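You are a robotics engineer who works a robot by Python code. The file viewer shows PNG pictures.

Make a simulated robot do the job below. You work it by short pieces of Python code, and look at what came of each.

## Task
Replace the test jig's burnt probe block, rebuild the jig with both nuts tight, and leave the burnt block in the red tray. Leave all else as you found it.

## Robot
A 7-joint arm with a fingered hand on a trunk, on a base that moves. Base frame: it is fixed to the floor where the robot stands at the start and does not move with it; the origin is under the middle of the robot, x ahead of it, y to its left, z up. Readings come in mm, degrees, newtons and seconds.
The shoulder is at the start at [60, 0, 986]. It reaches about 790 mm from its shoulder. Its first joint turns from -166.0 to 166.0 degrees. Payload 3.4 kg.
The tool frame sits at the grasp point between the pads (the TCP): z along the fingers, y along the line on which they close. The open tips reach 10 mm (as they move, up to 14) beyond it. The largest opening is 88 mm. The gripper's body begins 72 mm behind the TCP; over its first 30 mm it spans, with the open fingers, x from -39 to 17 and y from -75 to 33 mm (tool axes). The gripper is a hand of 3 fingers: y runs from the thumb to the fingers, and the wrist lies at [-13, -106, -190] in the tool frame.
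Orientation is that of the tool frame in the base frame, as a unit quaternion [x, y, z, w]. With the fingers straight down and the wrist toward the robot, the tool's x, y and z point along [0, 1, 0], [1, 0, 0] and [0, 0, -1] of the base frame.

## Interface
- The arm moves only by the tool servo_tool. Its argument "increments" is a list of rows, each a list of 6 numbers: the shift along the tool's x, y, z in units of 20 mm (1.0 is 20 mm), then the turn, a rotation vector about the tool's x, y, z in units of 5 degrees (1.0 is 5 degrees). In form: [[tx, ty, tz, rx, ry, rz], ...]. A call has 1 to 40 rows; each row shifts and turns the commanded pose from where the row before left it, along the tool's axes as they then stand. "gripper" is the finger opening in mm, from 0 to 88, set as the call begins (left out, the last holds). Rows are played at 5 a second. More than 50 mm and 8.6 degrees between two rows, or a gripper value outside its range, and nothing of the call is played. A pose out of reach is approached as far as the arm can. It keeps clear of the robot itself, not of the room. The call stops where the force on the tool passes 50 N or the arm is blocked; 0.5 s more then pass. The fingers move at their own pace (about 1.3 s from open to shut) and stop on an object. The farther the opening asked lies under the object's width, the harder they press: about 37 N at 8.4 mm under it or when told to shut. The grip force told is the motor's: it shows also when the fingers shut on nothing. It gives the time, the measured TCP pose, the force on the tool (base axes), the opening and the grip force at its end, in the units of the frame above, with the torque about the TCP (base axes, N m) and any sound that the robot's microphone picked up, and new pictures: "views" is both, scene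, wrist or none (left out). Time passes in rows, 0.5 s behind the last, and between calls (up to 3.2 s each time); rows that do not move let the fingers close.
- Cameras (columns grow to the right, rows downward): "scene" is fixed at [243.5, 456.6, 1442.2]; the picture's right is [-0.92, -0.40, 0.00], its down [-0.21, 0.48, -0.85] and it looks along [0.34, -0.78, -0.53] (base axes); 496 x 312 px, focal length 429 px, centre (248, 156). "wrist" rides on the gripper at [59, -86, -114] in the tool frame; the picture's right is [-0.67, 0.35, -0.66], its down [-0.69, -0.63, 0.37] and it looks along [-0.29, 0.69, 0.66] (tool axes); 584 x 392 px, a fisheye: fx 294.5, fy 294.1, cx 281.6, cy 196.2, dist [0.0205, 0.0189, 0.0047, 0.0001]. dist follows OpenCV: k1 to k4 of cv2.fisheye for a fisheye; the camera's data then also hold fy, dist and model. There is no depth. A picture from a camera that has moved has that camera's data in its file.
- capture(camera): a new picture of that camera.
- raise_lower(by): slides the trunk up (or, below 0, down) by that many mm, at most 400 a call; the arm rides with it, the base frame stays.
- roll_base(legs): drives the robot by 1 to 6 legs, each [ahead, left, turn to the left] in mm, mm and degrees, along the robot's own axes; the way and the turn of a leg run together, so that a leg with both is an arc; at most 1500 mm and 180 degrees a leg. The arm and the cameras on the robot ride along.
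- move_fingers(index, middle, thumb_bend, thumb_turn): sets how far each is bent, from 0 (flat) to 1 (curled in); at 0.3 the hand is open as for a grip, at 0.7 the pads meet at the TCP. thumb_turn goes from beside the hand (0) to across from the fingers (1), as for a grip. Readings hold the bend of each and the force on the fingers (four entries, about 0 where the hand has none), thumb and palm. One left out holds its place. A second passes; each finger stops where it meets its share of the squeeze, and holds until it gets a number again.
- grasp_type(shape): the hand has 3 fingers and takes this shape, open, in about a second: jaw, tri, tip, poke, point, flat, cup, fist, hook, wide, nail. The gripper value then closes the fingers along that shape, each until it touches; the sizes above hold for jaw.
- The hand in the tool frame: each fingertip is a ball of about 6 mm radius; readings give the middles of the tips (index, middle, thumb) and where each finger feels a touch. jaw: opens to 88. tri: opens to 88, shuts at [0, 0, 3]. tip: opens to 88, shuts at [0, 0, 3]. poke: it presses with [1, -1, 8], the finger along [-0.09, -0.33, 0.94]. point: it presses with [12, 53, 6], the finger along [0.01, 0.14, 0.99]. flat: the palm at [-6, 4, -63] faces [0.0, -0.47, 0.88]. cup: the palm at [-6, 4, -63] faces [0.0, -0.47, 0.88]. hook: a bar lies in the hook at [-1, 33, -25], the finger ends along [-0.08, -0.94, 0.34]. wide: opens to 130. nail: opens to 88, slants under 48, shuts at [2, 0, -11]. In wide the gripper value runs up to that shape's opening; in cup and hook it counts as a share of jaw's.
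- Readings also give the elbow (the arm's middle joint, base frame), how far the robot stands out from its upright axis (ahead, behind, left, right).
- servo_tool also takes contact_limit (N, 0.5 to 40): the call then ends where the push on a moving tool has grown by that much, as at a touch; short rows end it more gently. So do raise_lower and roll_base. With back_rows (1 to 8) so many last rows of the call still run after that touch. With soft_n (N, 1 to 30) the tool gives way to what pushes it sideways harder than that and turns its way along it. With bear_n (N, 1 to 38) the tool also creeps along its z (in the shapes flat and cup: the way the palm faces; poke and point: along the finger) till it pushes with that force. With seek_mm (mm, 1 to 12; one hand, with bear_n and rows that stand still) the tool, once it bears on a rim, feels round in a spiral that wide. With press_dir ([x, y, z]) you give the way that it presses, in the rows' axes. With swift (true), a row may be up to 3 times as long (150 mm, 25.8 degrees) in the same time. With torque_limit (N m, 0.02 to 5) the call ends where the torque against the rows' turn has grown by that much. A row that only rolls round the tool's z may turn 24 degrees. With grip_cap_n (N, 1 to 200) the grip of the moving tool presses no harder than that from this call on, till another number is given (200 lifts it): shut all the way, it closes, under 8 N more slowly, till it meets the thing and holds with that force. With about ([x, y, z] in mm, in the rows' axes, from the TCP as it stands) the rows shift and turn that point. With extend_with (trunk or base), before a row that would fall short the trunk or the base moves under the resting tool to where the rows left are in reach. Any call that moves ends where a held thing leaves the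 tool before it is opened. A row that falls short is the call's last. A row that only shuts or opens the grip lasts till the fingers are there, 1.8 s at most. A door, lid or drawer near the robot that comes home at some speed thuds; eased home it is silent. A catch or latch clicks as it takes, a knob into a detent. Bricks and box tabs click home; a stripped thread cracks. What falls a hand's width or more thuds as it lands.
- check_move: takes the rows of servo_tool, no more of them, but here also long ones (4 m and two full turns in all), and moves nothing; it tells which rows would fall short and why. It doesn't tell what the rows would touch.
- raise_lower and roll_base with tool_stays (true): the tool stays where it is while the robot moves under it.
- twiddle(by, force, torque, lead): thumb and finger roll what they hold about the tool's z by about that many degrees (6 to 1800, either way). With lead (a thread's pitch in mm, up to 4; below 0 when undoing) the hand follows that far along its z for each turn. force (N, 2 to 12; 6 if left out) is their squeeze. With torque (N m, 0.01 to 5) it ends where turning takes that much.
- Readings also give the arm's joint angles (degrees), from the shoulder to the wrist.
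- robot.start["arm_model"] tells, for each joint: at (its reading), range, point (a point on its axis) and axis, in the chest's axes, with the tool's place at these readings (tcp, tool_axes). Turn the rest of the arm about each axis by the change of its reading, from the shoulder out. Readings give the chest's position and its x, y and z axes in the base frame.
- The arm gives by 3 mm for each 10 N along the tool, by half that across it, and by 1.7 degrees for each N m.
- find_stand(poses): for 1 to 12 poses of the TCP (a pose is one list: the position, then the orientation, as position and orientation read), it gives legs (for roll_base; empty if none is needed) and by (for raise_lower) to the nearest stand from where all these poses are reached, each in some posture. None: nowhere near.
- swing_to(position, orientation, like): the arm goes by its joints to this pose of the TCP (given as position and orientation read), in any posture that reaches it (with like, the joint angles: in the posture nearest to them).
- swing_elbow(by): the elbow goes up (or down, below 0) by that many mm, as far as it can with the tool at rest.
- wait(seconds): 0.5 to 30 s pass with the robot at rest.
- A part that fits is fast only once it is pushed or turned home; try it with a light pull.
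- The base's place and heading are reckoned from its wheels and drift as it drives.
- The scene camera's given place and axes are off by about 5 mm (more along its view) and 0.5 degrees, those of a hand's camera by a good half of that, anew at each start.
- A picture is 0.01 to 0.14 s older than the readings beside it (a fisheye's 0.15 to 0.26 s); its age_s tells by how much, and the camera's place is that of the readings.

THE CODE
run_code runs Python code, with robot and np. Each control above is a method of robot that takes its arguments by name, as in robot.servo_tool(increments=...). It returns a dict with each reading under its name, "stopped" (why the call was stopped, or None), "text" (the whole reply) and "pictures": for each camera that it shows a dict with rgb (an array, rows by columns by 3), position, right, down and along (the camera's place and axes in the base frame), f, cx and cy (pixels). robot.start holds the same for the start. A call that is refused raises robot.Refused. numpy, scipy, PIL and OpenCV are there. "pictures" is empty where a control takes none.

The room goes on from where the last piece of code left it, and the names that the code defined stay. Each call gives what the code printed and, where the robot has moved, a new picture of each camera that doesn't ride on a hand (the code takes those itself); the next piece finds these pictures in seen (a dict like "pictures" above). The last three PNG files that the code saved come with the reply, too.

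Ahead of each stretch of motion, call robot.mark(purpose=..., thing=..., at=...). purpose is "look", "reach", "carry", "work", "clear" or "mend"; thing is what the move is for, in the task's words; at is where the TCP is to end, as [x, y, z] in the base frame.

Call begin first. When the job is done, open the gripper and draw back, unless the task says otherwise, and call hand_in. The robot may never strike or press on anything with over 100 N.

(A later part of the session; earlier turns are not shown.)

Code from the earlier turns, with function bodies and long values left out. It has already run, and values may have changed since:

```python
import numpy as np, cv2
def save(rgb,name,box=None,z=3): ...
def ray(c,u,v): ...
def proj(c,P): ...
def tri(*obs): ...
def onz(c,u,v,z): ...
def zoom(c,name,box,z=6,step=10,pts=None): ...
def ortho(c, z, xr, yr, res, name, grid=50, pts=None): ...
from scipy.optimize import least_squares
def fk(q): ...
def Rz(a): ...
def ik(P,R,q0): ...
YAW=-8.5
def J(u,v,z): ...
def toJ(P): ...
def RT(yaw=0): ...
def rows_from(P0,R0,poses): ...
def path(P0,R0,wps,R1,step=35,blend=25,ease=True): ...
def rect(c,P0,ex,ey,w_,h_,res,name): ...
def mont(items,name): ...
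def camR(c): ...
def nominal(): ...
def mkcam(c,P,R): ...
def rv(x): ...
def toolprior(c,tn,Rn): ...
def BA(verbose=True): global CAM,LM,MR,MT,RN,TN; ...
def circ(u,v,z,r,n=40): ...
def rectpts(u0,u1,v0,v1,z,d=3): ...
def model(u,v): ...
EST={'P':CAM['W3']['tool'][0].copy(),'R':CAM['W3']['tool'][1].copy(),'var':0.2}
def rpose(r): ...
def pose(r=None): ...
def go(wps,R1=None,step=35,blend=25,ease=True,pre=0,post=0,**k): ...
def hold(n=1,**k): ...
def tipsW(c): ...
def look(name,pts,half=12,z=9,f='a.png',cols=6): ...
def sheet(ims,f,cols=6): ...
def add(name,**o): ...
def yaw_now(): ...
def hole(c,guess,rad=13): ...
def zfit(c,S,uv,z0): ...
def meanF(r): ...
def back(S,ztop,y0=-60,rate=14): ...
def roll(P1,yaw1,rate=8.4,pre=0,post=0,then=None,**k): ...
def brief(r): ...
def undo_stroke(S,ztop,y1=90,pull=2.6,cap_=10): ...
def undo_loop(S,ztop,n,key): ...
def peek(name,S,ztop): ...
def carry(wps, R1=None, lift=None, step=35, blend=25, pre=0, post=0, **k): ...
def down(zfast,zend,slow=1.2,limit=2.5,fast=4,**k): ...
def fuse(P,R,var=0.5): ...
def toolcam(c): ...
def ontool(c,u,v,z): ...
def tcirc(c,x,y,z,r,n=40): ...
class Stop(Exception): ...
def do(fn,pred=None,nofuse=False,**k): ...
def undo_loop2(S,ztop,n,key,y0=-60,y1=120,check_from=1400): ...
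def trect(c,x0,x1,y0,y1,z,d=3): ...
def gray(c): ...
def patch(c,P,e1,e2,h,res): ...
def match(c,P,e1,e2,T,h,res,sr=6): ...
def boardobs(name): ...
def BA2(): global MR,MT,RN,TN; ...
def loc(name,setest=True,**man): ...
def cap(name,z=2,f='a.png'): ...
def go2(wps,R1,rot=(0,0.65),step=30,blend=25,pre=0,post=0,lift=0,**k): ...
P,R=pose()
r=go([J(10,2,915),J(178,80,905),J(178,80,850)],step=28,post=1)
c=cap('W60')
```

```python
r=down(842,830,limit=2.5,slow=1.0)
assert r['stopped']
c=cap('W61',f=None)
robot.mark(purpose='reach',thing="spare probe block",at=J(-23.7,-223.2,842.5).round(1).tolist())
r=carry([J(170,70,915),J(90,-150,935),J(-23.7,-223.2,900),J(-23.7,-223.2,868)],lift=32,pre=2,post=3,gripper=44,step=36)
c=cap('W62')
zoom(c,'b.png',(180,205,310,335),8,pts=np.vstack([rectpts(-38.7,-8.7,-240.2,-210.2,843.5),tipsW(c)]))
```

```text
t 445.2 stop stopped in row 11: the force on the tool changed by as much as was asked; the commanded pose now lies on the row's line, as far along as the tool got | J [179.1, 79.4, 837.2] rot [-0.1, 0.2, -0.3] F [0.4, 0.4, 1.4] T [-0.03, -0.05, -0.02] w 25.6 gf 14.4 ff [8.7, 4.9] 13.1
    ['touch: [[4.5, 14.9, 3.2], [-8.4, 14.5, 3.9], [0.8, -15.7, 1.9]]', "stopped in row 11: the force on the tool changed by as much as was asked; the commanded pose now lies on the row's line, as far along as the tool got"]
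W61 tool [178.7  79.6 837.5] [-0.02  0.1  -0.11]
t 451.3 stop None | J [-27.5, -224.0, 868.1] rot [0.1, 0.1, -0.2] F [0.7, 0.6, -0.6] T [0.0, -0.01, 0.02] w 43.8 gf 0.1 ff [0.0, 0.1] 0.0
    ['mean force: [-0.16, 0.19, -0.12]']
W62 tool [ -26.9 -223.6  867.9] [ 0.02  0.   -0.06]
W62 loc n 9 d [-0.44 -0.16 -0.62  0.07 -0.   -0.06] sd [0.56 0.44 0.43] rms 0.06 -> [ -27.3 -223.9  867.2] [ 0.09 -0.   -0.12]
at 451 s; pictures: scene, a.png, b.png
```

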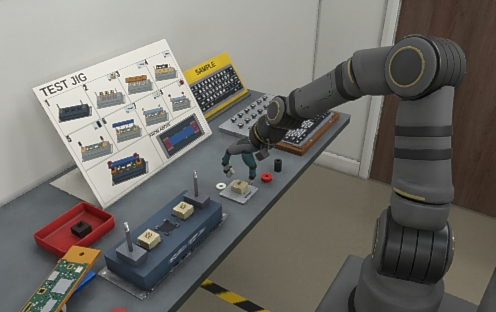

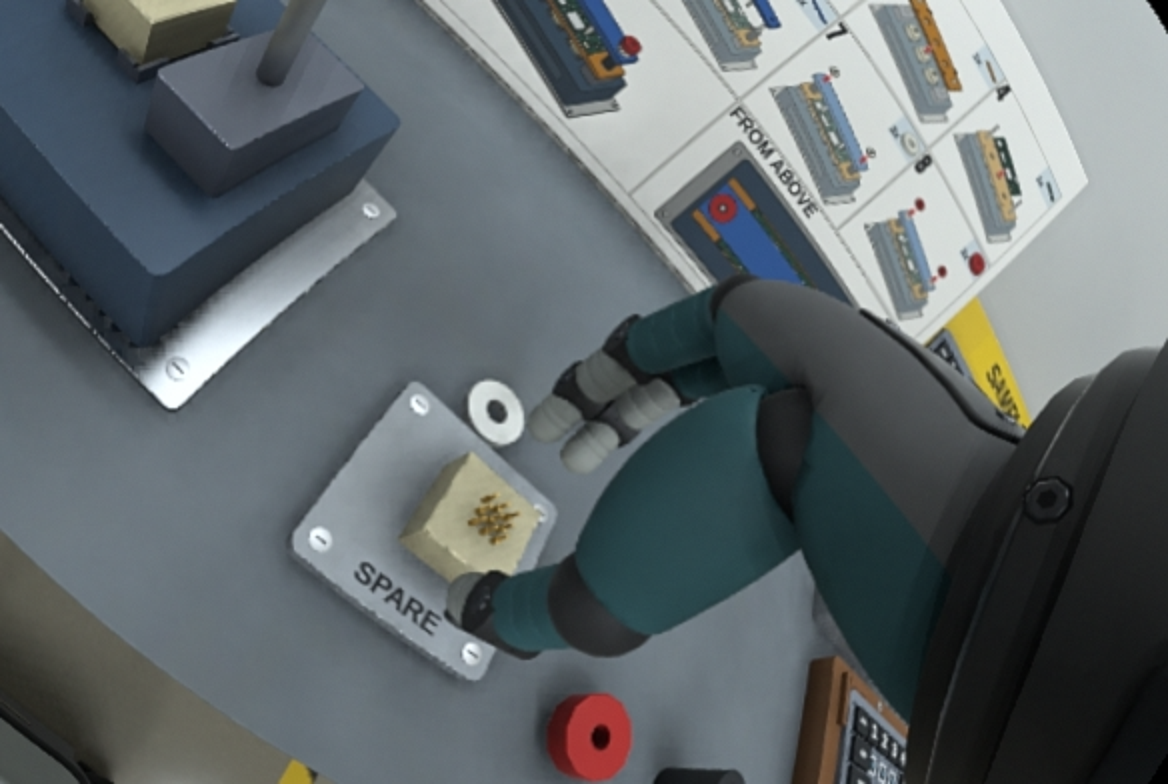

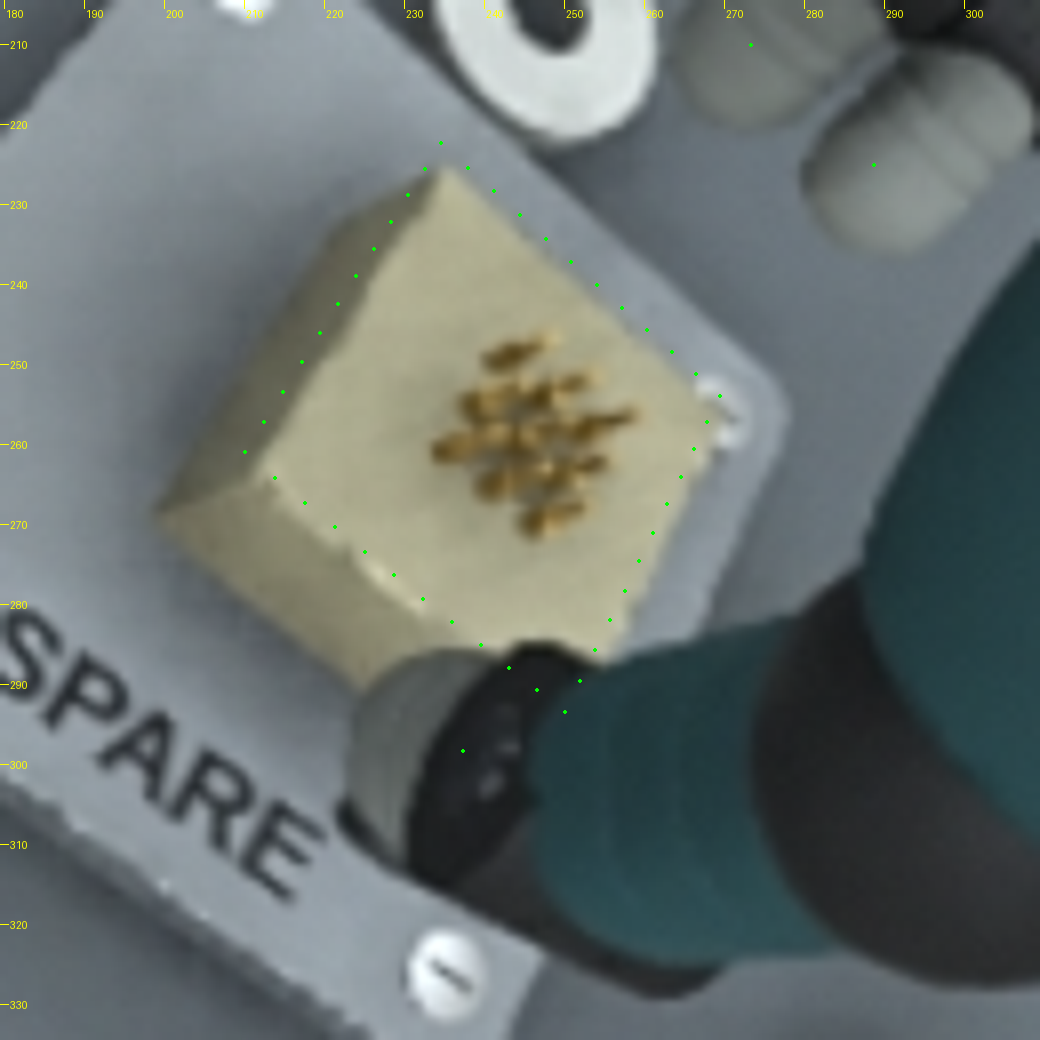

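```python
c=loc('W62',sA=(209.6,201.8),sB=(159.6,269.3),sC=(235.2,326),jNR=(88,183.8),jFR=(184.6,104.6))
q=np.array([toJ(onz(c,*uv,843.5))[:2] for uv in((235,224.7),(211.5,263.3),(269.5,257.5))]); print(q,(q[1]+q[2])/2, toJ(onz(c,198,268.8,825.5)))
print('washer',toJ(onz(c,247.8,205.8,825.3)))
bu,bv=(q[1]+q[2])/2
r=go([J(bu,bv+2,858),J(bu,bv+2,842.8)],step=8,post=1)
r=hold(4,gripper=15,grip_cap_n=14); print(r['fingertips'])
c=cap('W63')
zoom(c,'b.png',(200,190,320,310),8,pts=np.vstack([rectpts(bu-15,bu+15,bv-15,bv+15,843.5),tipsW(c)]))
```

```text
W62 loc n 14 d [ 0.36  0.05 -1.5   0.01 -0.13 -0.15] sd [0.15 0.13 0.3 ] rms 0.16 -> [ -26.5 -223.5  866.4] [ 0.03 -0.13 -0.21]
[[  -9.6 -210.6]
 [ -38.8 -211. ]
 [ -10.6 -240.5]] [ -24.7  -225.75] [ -38.2 -211.4  825.5]
washer [  23.4 -216.7  825.3]
t 452.6 stop None | J [-23.2, -224.2, 843.0] rot [0.2, -0.0, 0.2] F [-0.1, 0.9, 0.4] T [-0.02, 0.0, -0.01] w 43.8 gf 0.1 ff [0.0, 0.0] 0.0
t 454.1 stop None | J [-23.1, -224.1, 843.0] rot [0.2, -0.0, 0.2] F [0.6, 0.0, 0.9] T [0.01, 0.0, 0.0] w 23.2 gf 13.7 ff [8.3, 4.8] 13.1
    ['mean force: [-0.05, -0.21, -0.13]', 'touch: [[3.7, 13.7, 2.9], [-10.0, 15.0, 3.5], [-0.1, -15.4, 2.8]]']
[[4.3, 17.1, 2.2], [-10.3, 16.8, 4.2], [-0.3, -19.9, 2.0]]
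W63 tool [ -24.1 -223.9  843.1] [ 0.04 -0.02  0.08]
W63 loc n 9 d [ 0.1   0.58 -0.01 -0.03 -0.01  0.08] sd [0.56 0.46 0.4 ] rms 0.08 -> [ -24.1 -223.3  843.1] [ 0.01 -0.03  0.16]
at 454 s; pictures: scene, a.png, b.png
```

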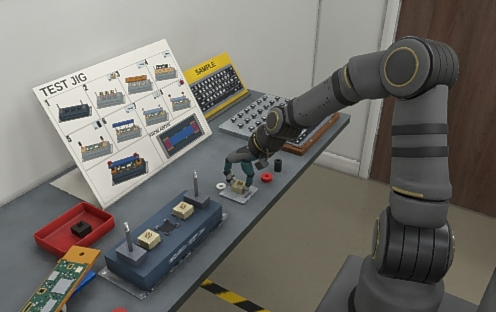

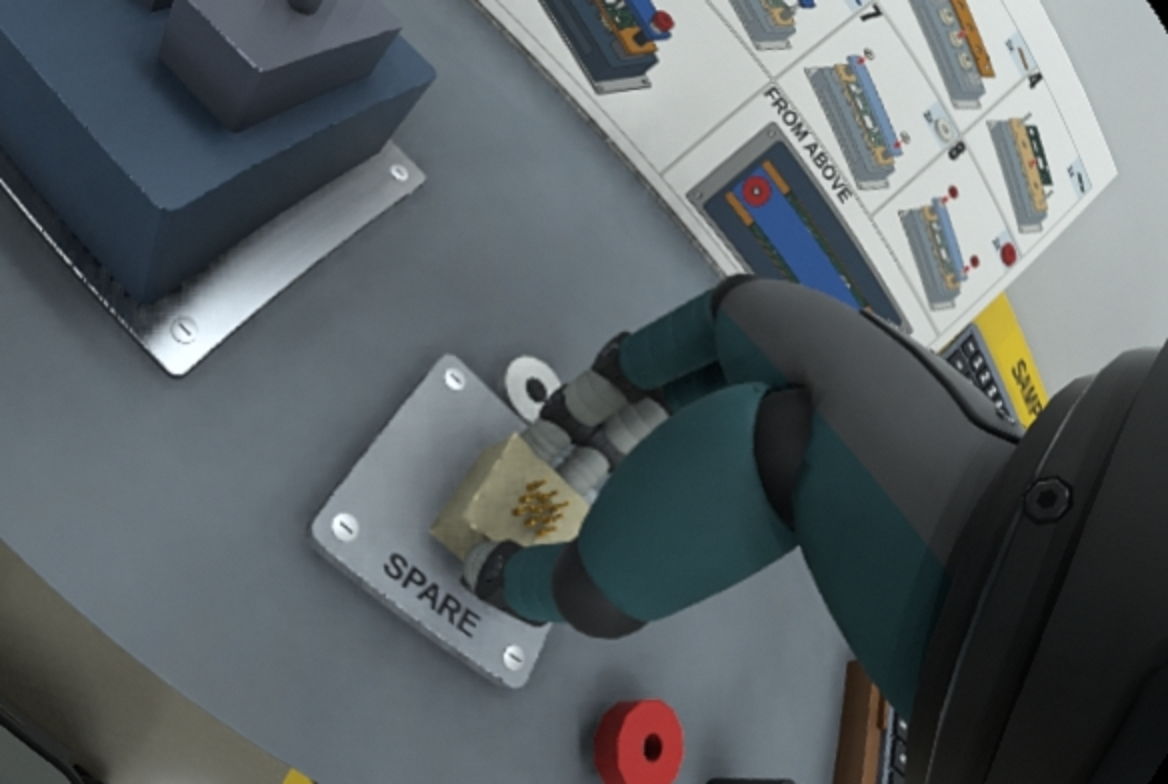

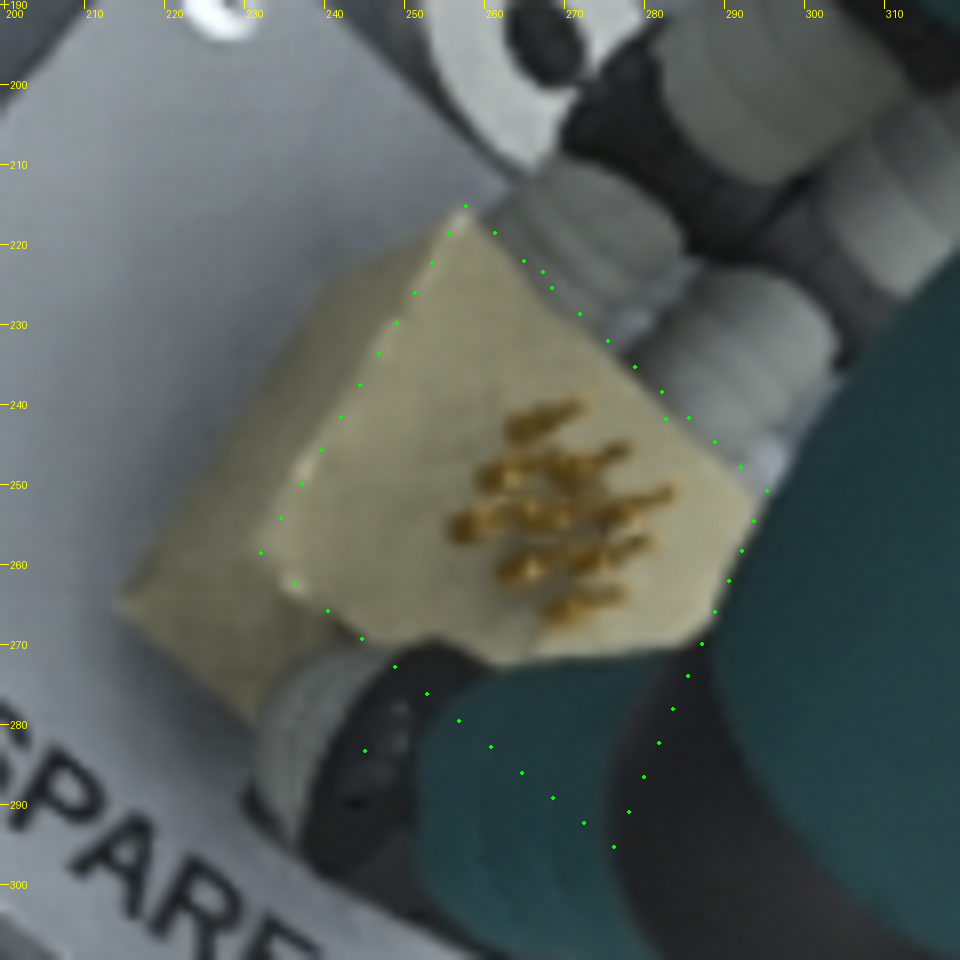

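```python
robot.mark(purpose='carry',thing="spare probe block",at=J(4.5,1.5,876.5).round(1).tolist())
r=carry([J(-20,-200,980),J(4.5,-20,985),J(4.5,1.5,950),J(4.5,1.5,890)],lift=10,step=32,post=3)
c=cap('W64')
zoom(c,'b.png',(180,195,310,320),8)
```

```text
t 458.4 stop None | J [6.4, 2.8, 891.4] rot [0.2, -0.0, 0.3] F [0.5, -0.2, 0.6] T [0.01, -0.02, -0.04] w 23.8 gf 14.0 ff [8.5, 4.6] 13.2
    ['mean force: [0.11, -0.15, -0.5]', 'touch: [[4.8, 13.8, 3.2], [-10.2, 14.1, 4.1], [0.3, -15.6, 2.4]]']
W64 tool [  5.6   1.9 890.7] [ 0.03 -0.    0.05]
W64 loc n 12 d [ 0.86  0.32 -0.03  0.04  0.    0.1 ] sd [0.58 0.39 0.39] rms 0.08 -> [  6.4   2.4 890.7] [ 0.07 -0.    0.16]
at 458 s; pictures: scene, a.png, b.png
```

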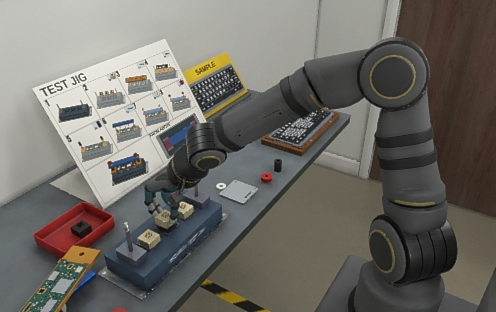

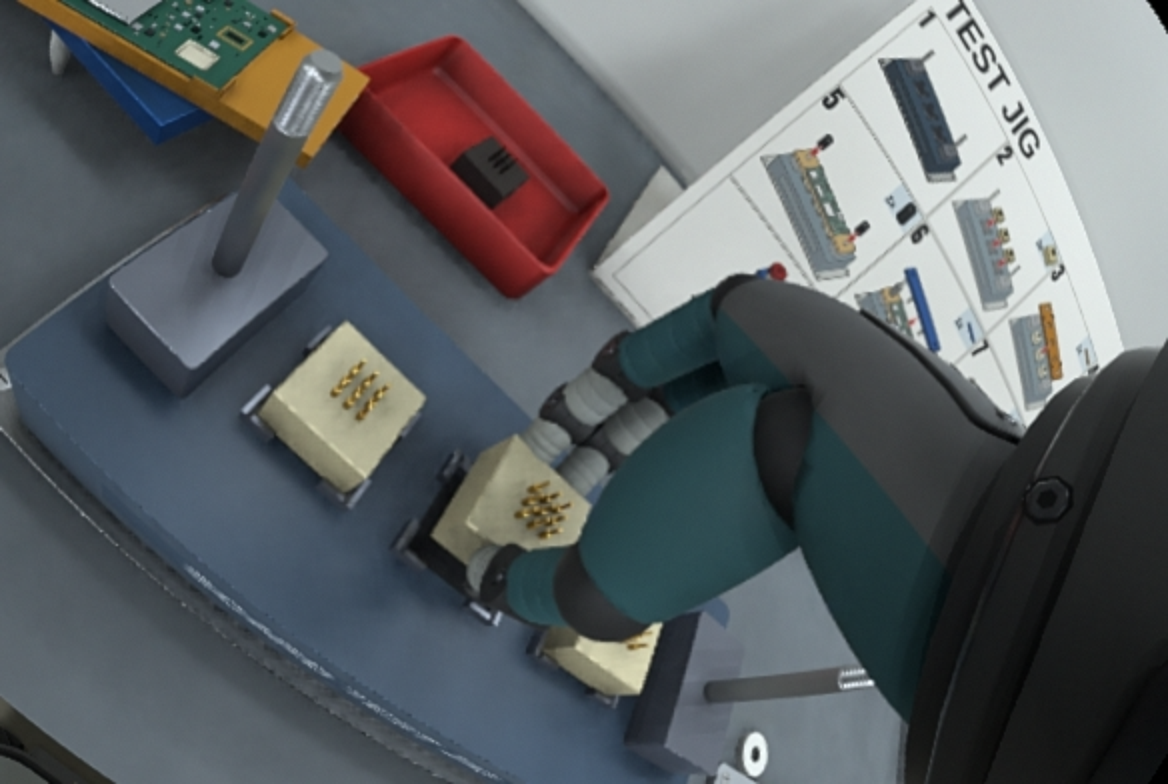

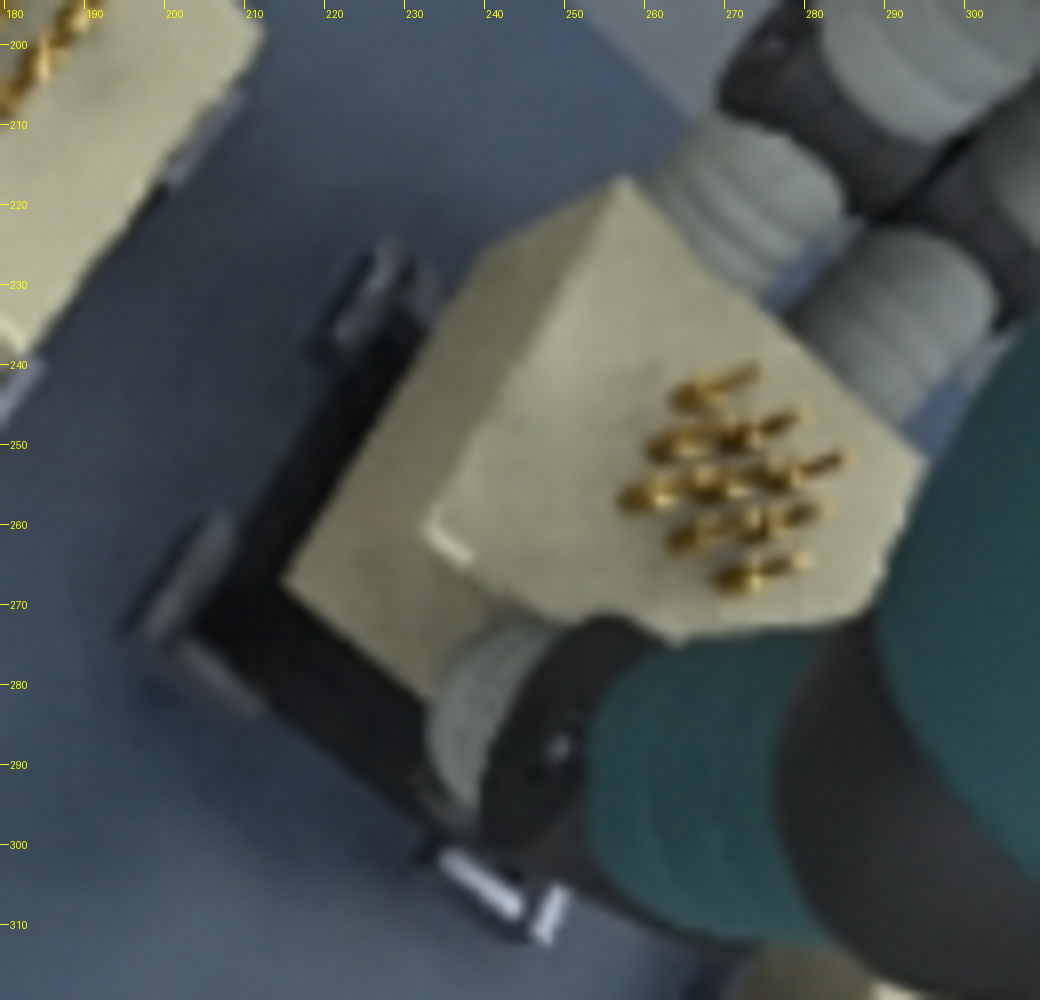

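```python
sheet(look('W64',{'tL':LM['tL'],'jNL':LM['jNL']},half=12,z=12)+look('W58',{'tL':LM['tL'],'jNL':LM['jNL']},half=12,z=12),'a.png')
def fitbox(c,obs,dims,x0,prior):
    tc=toolcam(c)
    def pts(x): return np.array([x[:3]+rv(x[3:6])@np.array([a*dims[0]/2,b*dims[1]/2,k*dims[2]]) for (a,b,k) in obs])
    s=least_squares(lambda x:np.r_[((proj(tc,pts(x))-np.array(list(obs.values())))/0.4).ravel(),(x-x0)/prior],x0)
    print('fit',s.x.round(2),'res',(proj(tc,pts(s.x))-np.array(list(obs.values()))).round(1).tolist()); return s.x
xb=fitbox(c,{(1,1,0):(257.3,216.0),(-1,1,0):(295.5,252.3),(1,-1,0):(232.2,260.3),(1,-1,1):(214.3,266.8),(1,1,1):(239.7,226)},(30,30,18),np.array([-2.3,-0.8,-0.3,0,0,0.]),np.array([1.5,.7,.8,2,2,3]))
def fences(u,v,z,a=16,t=2):
    Q=[]
    for su in(1,-1):
        for sv in(1,-1):
            for w in (a,a+t):
                Q+=[J(u+su*w,v+sv*s,z) for s in np.linspace(8,16,5)]+[J(u+su*s,v+sv*w,z) for s in np.linspace(8,16,5)]
    return np.array(Q)
zoom(c,'b.png',(110,150,270,320),7,pts=np.vstack([fences(3.95,-0.5,864),fences(3.95,49.5,864),rectpts(3.95-15,3.95+15,49.5-15,49.5+15,877.5)]))
```

```text
fit [-3.07 -0.68  0.14 -0.86 -0.21  0.  ] res [[0.7, 0.4], [0.2, -0.6], [-0.1, -0.1], [-0.5, 0.1], [-0.3, 0.2]]
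at 458 s; pictures: a.png, b.png
```

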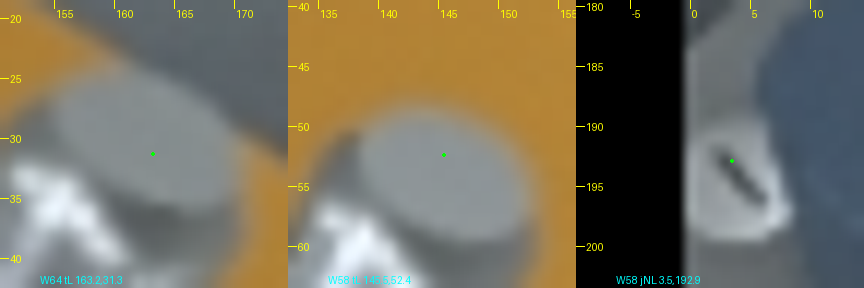

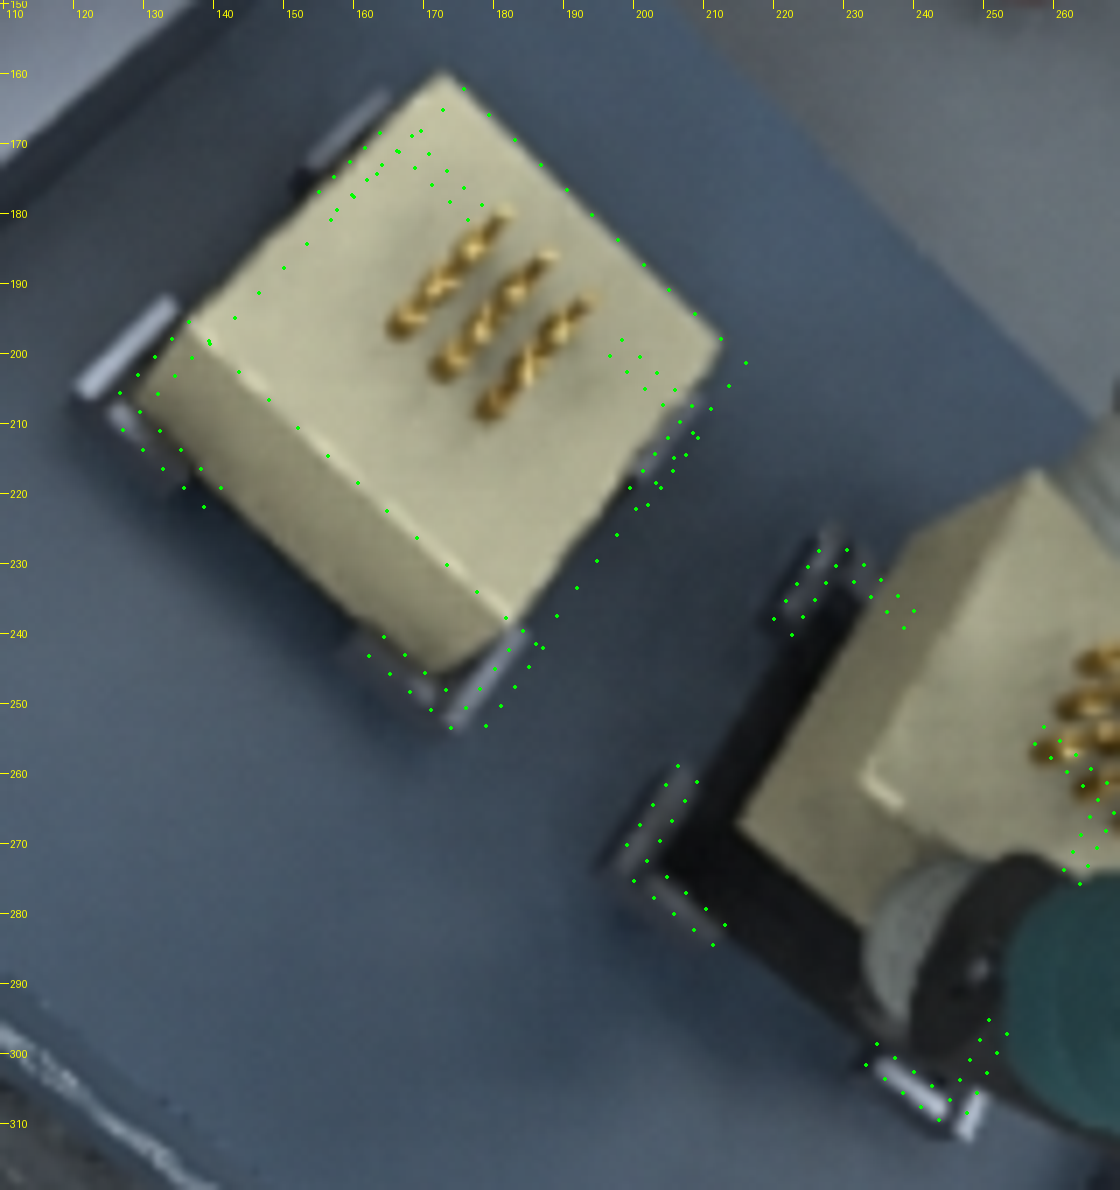

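```python
r=go([J(4.4,2.7,884)],step=3,post=3)
c=cap('W65')
def tbox(c,x,dims):
    Q=[]
    for k in(0,1):
        for s in np.linspace(-1,1,11):
            for e in(-1,1): Q+=[(s*dims[0]/2,e*dims[1]/2,k*dims[2]),(e*dims[0]/2,s*dims[1]/2,k*dims[2])]
    Q=x[:3]+np.array(Q)@rv(x[3:6]).T; return c['tool'][0]+Q@c['tool'][1].T
print('block bottom centre',toJ(c['tool'][0]+c['tool'][1]@(xb[:3]+rv(xb[3:])@np.array([0,0,18.]))))
zoom(c,'b.png',(190,200,310,320),9,pts=np.vstack([fences(3.95,-0.5,864,16.3)]))
```

```text
t 459.9 stop None | J [3.7, 2.9, 884.2] rot [0.1, -0.1, -0.2] F [-0.5, 0.4, -0.1] T [0.0, 0.01, 0.02] w 23.8 gf 13.8 ff [8.5, 4.6] 13.1
    ['mean force: [0.13, -0.22, -0.14]', 'touch: [[5.4, 14.7, 3.2], [-10.7, 13.1, 3.8], [0.0, -15.9, 1.5]]']
W65 tool [  3.9   2.5 884.1] [ 0.01 -0.01 -0.04]
W65 loc n 12 d [-0.81 -0.88 -0.21  0.02 -0.03 -0.09] sd [0.58 0.4  0.4 ] rms 0.05 -> [  3.3   1.5 883.9] [ 0.03 -0.05 -0.13]
block bottom centre [  2.9  -1.6 865.7]
at 460 s; pictures: scene, a.png, b.png
```

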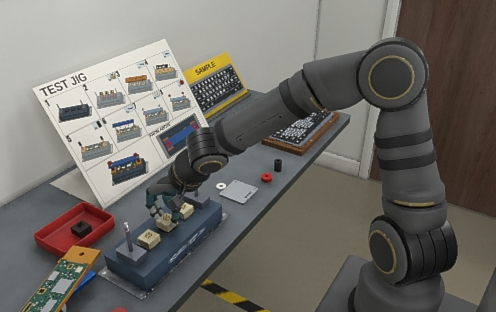

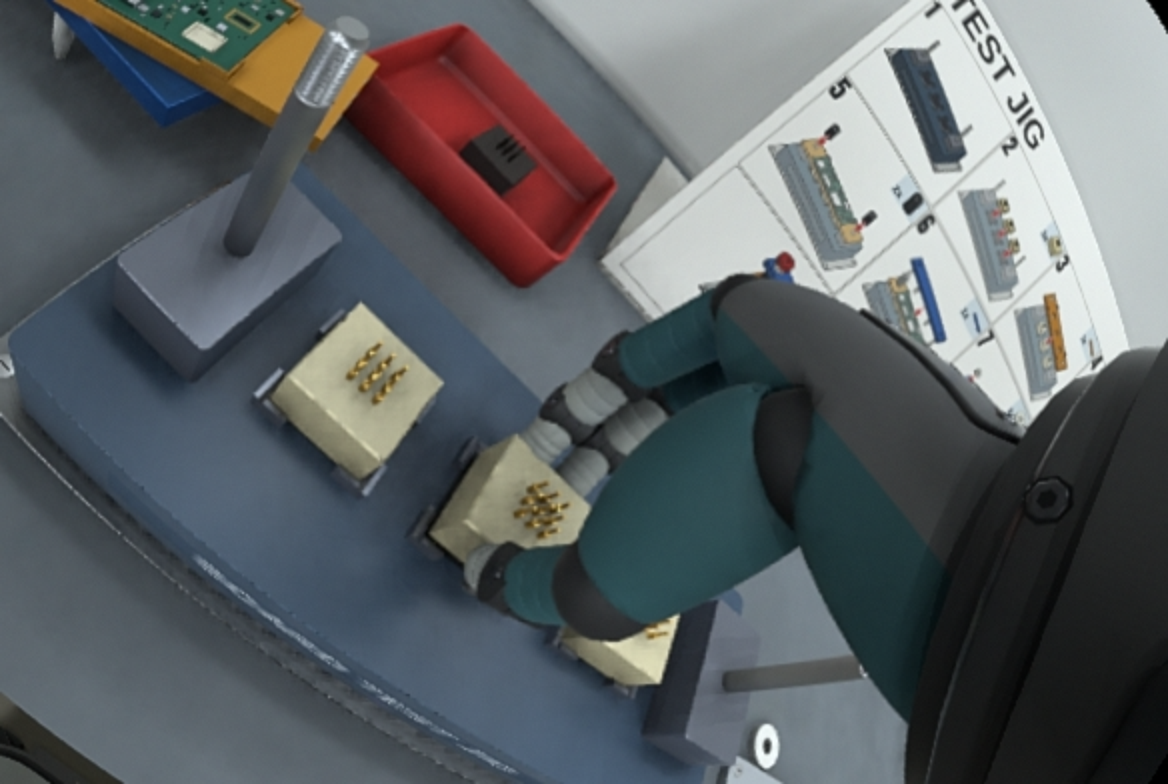

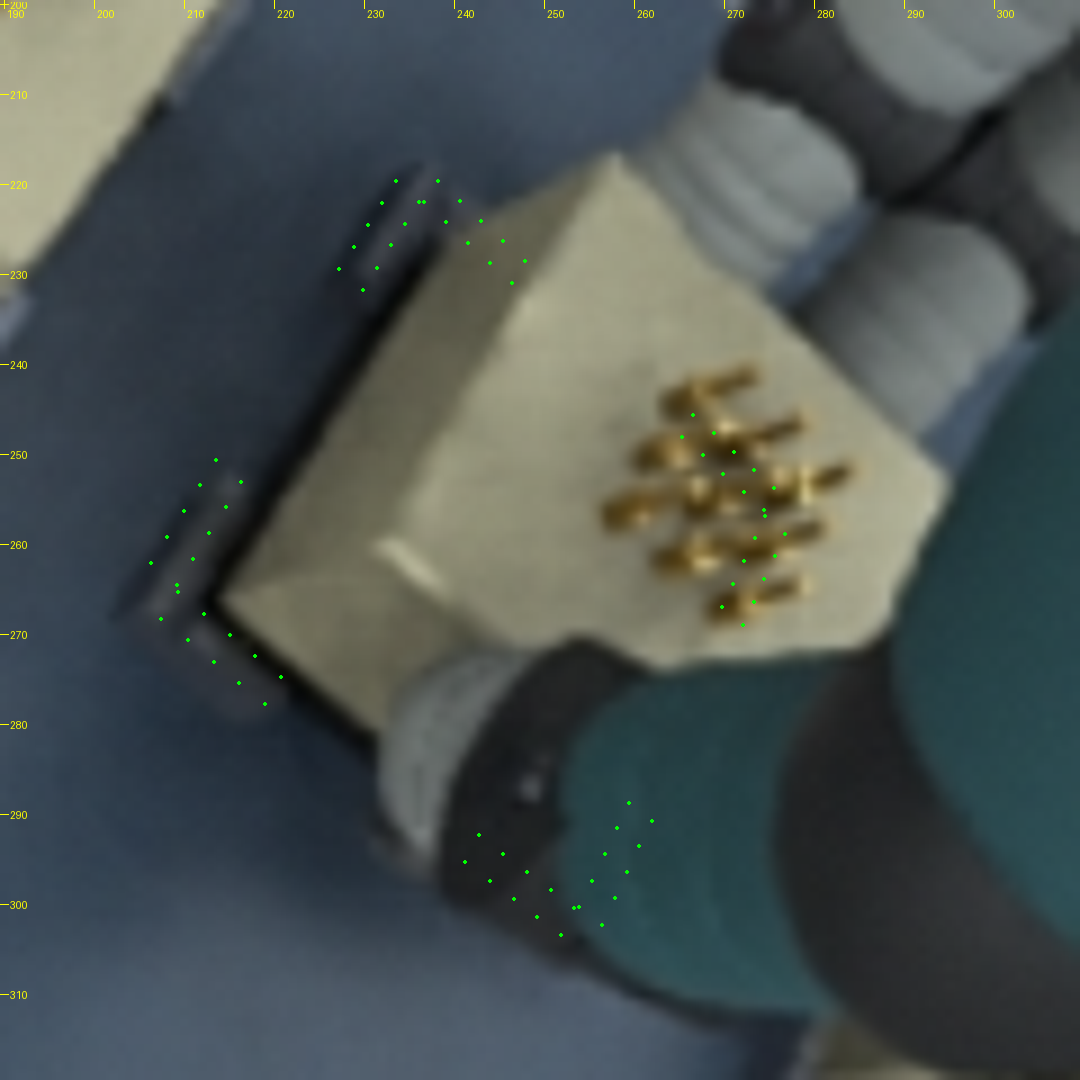

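```python
def nudge_down(du,dv,zend,slow=1.0,limit=3,zfast=None,fast=4,**k):
    P0,R0=pose(); P1=P0+Rz(YAW)@np.array([du,dv,0]); ps=[(P1,R0)]; z=P0[2]
    if zfast is not None and z>zfast:
        n=int(np.ceil((z-zfast)/fast)); ps+=[(np.r_[P1[:2],zz],R0) for zz in np.linspace(z,zfast,n+1)[1:]]; z=zfast
    n=int(np.ceil((z-zend)/slow)); ps+=[(np.r_[P1[:2],zz],R0) for zz in np.linspace(z,zend,n+1)[1:]]
    rows=rows_from(P0,R0,ps); EST['P']=P1.copy()
    return do('servo_tool',pred=ps[-1],increments=rows,contact_limit=limit,**k)
r=nudge_down(0.5,0.3,872,limit=3)
r=hold(3,bear_n=3)
c=cap('W66')
zoom(c,'b.png',(190,200,310,320),9,pts=np.vstack([fences(3.95,-0.5,864,16.3)]))
print('block bottom centre',toJ(c['tool'][0]+c['tool'][1]@(xb[:3]+rv(xb[3:])@np.array([0,0,18.]))))
```

```text
t 462.1 stop stopped in row 8: the force on the tool changed by as much as was asked; the commanded pose now lies on the row's line, as far along as the tool got | J [5.3, 2.5, 880.0] rot [0.1, -0.1, -0.2] F [0.3, -0.8, -0.2] T [-0.04, -0.04, -0.01] w 23.8 gf 13.9 ff [8.4, 5.4] 13.2
    ['touch: [[5.5, 13.8, 3.2], [-10.2, 14.4, 4.6], [0.4, -16.2, 1.6]]', "stopped in row 8: the force on the tool changed by as much as was asked; the commanded pose now lies on the row's line, as far along as the tool got"]
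t 462.9 stop None | J [5.7, 2.2, 878.7] rot [0.1, -0.1, -0.2] F [0.5, -2.0, 3.2] T [0.02, 0.05, 0.02] w 23.8 gf 14.1 ff [8.7, 5.7] 13.4
    ['mean force: [0.74, -0.19, 1.12]', 'touch: [[4.3, 14.2, 3.3], [-9.6, 13.9, 4.1], [0.0, -16.2, 2.0]]']
W66 tool [  5.2   2.8 879. ] [ 0.03 -0.07 -0.15]
W66 loc n 14 d [-0.45 -0.79 -0.08  0.   -0.02 -0.03] sd [0.5  0.37 0.38] rms 0.06 -> [  4.8   2.  878.9] [ 0.03 -0.09 -0.18]
block bottom centre [  4.4  -1.1 860.8]
at 463 s; pictures: scene, a.png, b.png
```

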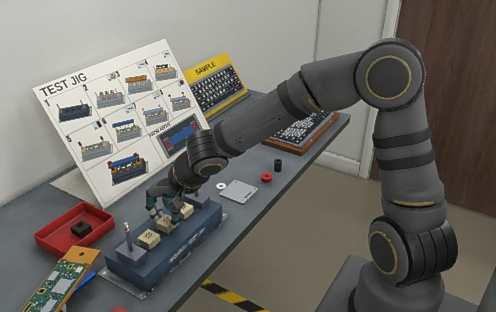

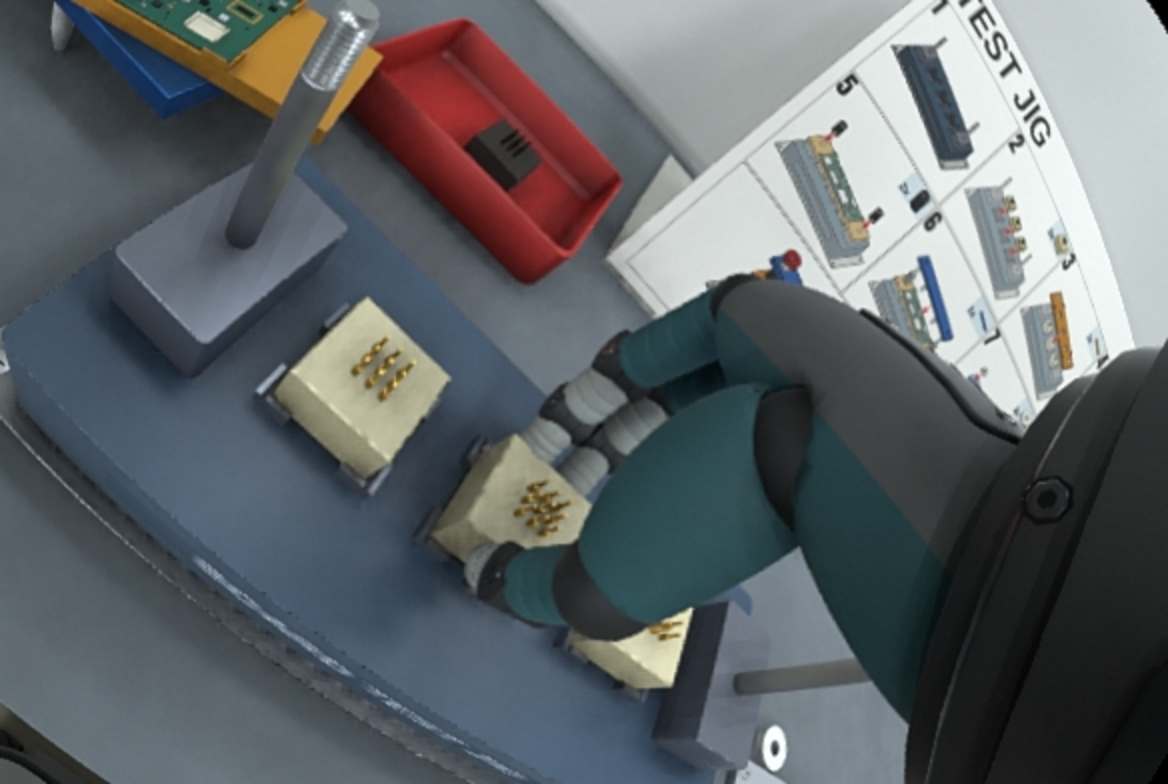

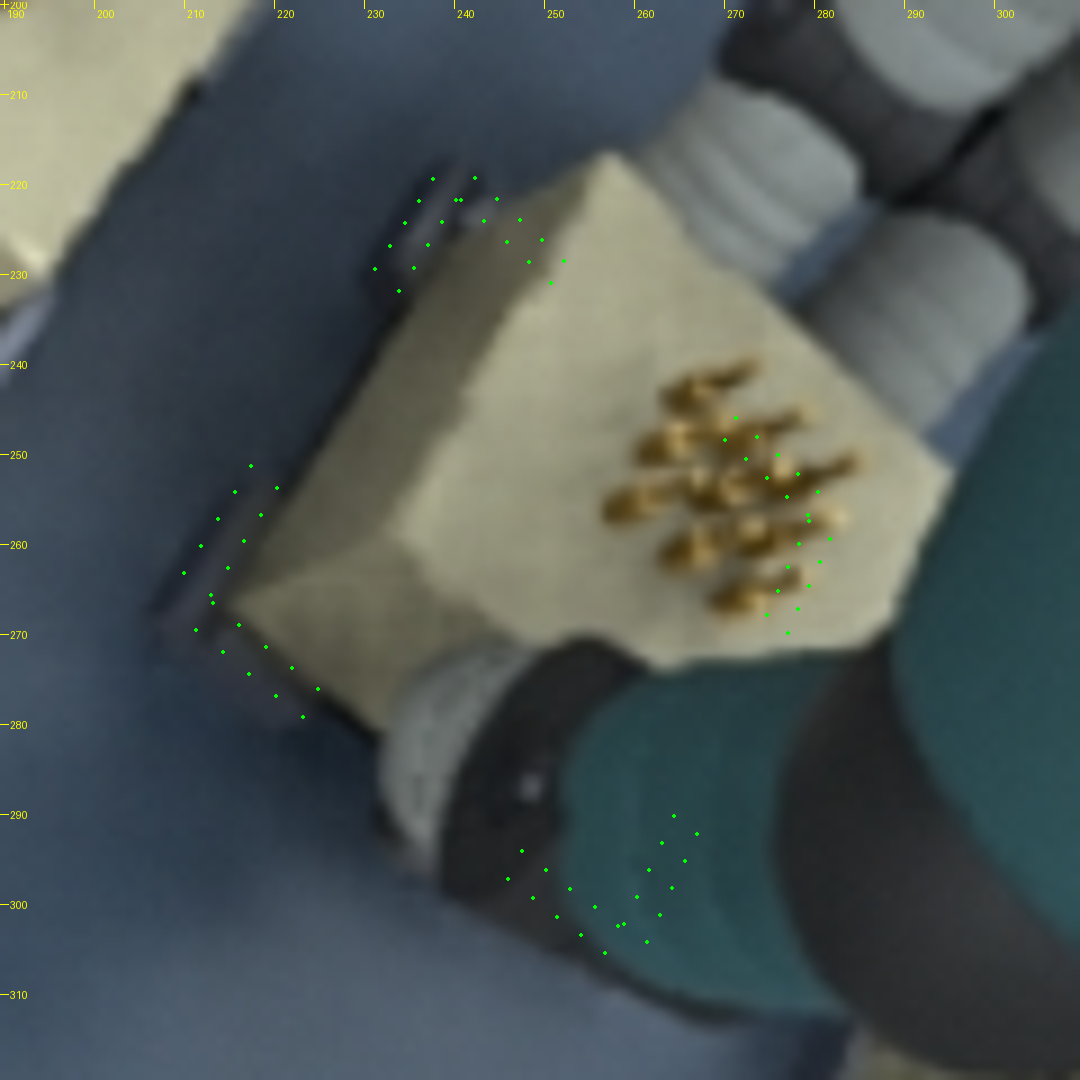

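```python
r=hold(5,bear_n=7)
c=cap('W67')
xb2=xb
zoom(c,'b.png',(120,130,310,320),6,pts=np.vstack([rectpts(3.95-15,3.95+15,52-15,52+15,878),rectpts(3.95-15,3.95+15,-0.8-15,-0.8+15,878)]))
```

```text
t 464.4 stop None | J [4.3, 2.8, 875.7] rot [-0.1, -0.2, -0.1] F [1.8, -0.8, 6.7] T [-0.04, -0.02, -0.02] w 23.8 gf 13.6 ff [9.2, 6.1] 13.1
    ['mean force: [1.68, -1.58, 3.36]', 'touch: [[4.8, 13.5, 2.5], [-9.7, 14.1, 4.0], [-0.9, -16.1, 1.5]]']
W67 tool [  4.5   2.5 876. ] [ 0.02 -0.13 -0.16]
W67 loc n 14 d [ 0.22 -0.02  0.29 -0.02 -0.04  0.05] sd [0.5  0.37 0.39] rms 0.07 -> [  4.7   2.5 876.3] [-0.   -0.18 -0.12]
at 464 s; pictures: scene, a.png, b.png
```

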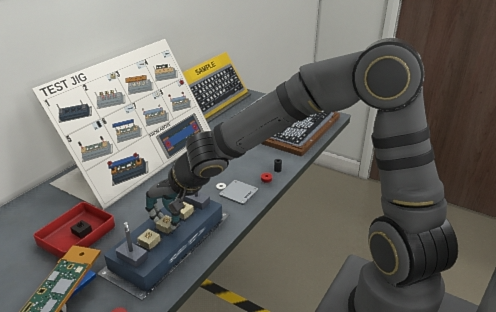

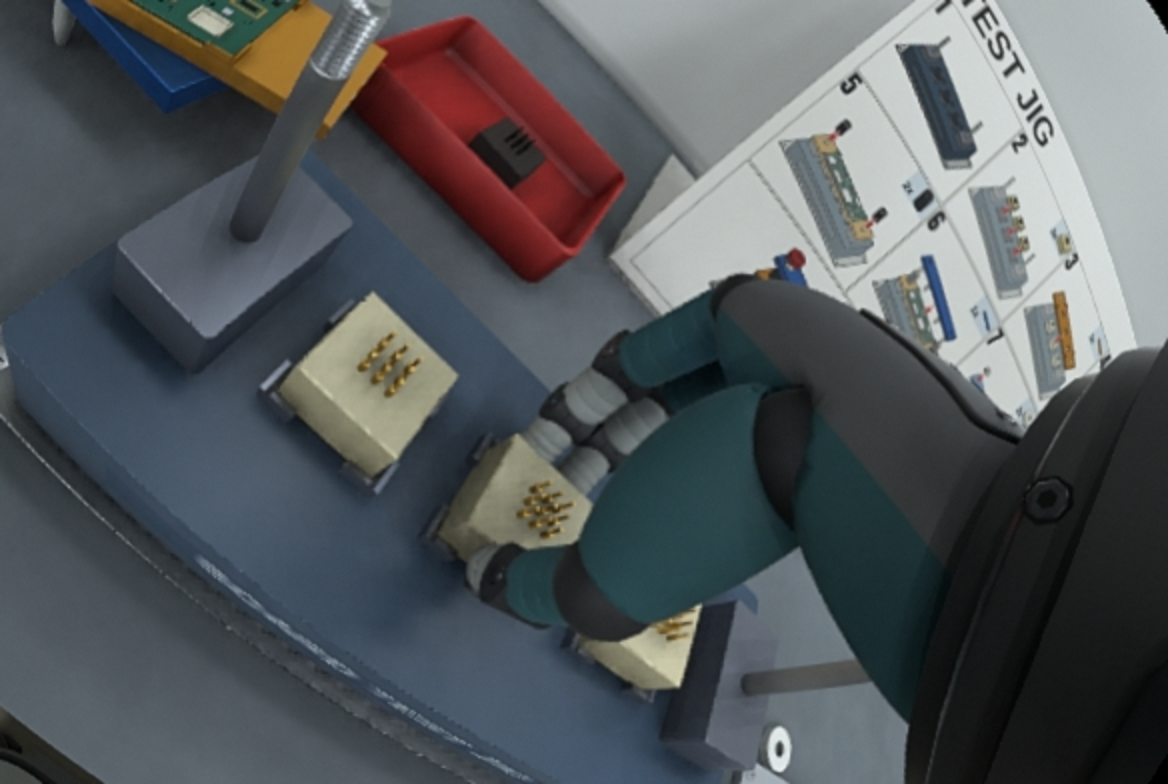

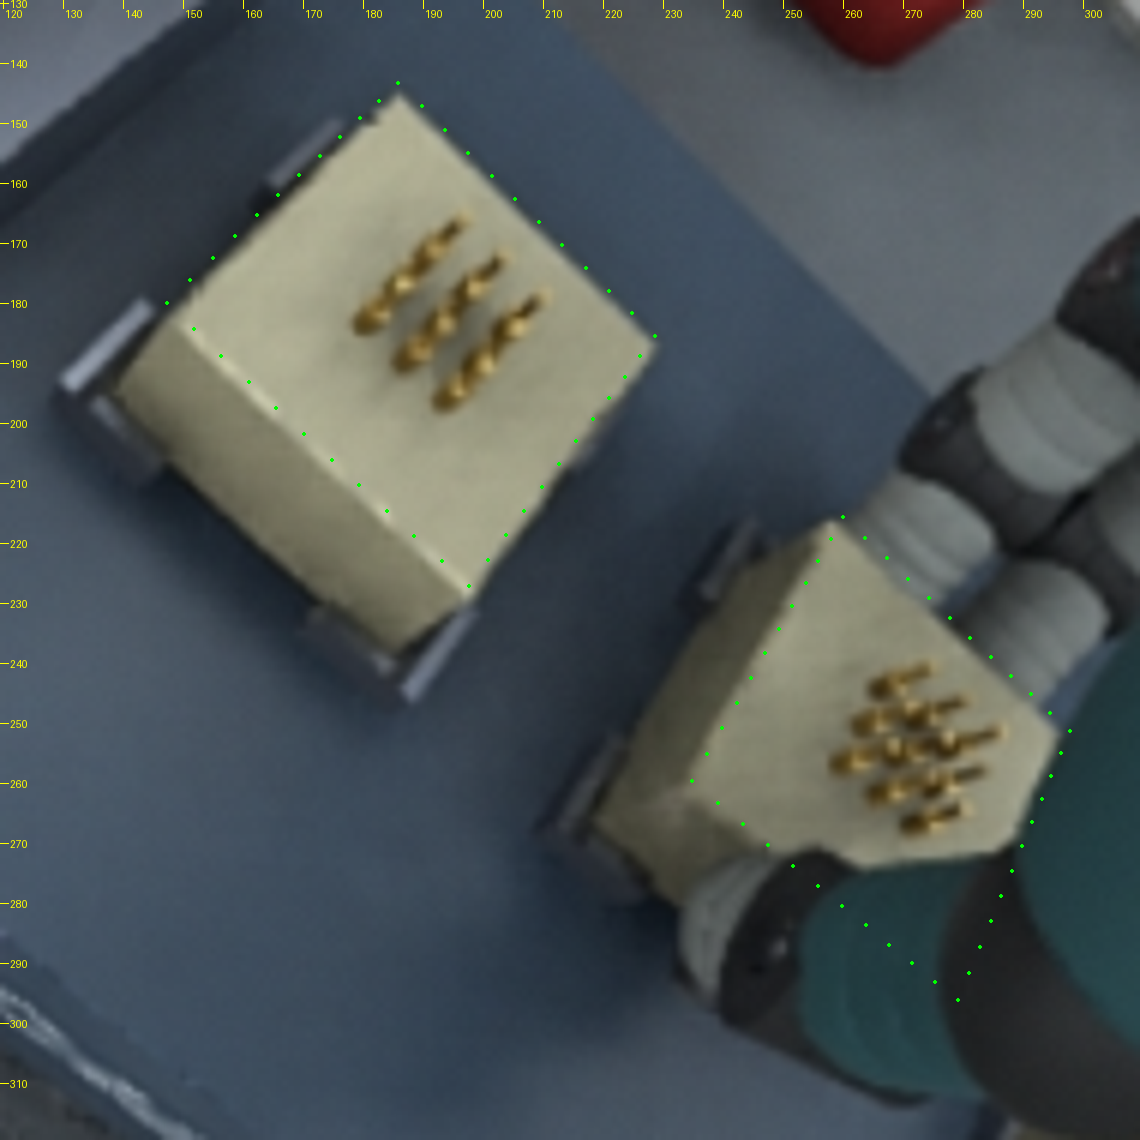

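```python
robot.mark(purpose='clear',thing="spare probe block",at=J(4.5,2.5,905).round(1).tolist())
P,R=pose()
r=carry([P+[0,0,29]],R1=R,lift=8,pre=2,post=2,gripper=72,step=12,grip_cap_n=200)
c=cap('W68')
zoom(c,'b.png',(105,155,320,355),6,pts=np.vstack([rectpts(3.95-15,3.95+15,v-15,v+15,876.5) for v in(51.5,-0.8,-52.5)]))
```

```text
t 468.4 stop None | J [3.5, 1.5, 902.2] rot [-0.0, -0.3, -0.3] F [0.1, 0.0, 0.4] T [0.0, 0.02, 0.0] w 71.2 gf 0.0 ff [0.0, 0.0] 0.0
    ['mean force: [-0.36, 0.15, 0.08]']
W68 tool [  4.    2.1 903.8] [-0.01 -0.21 -0.13]
W68 loc n 12 d [-0.37  0.01 -1.08 -0.01  0.02  0.01] sd [0.52 0.38 0.43] rms 0.07 -> [  3.6   2.  902.7] [-0.02 -0.19 -0.12]
at 468 s; pictures: scene, a.png, b.png
```

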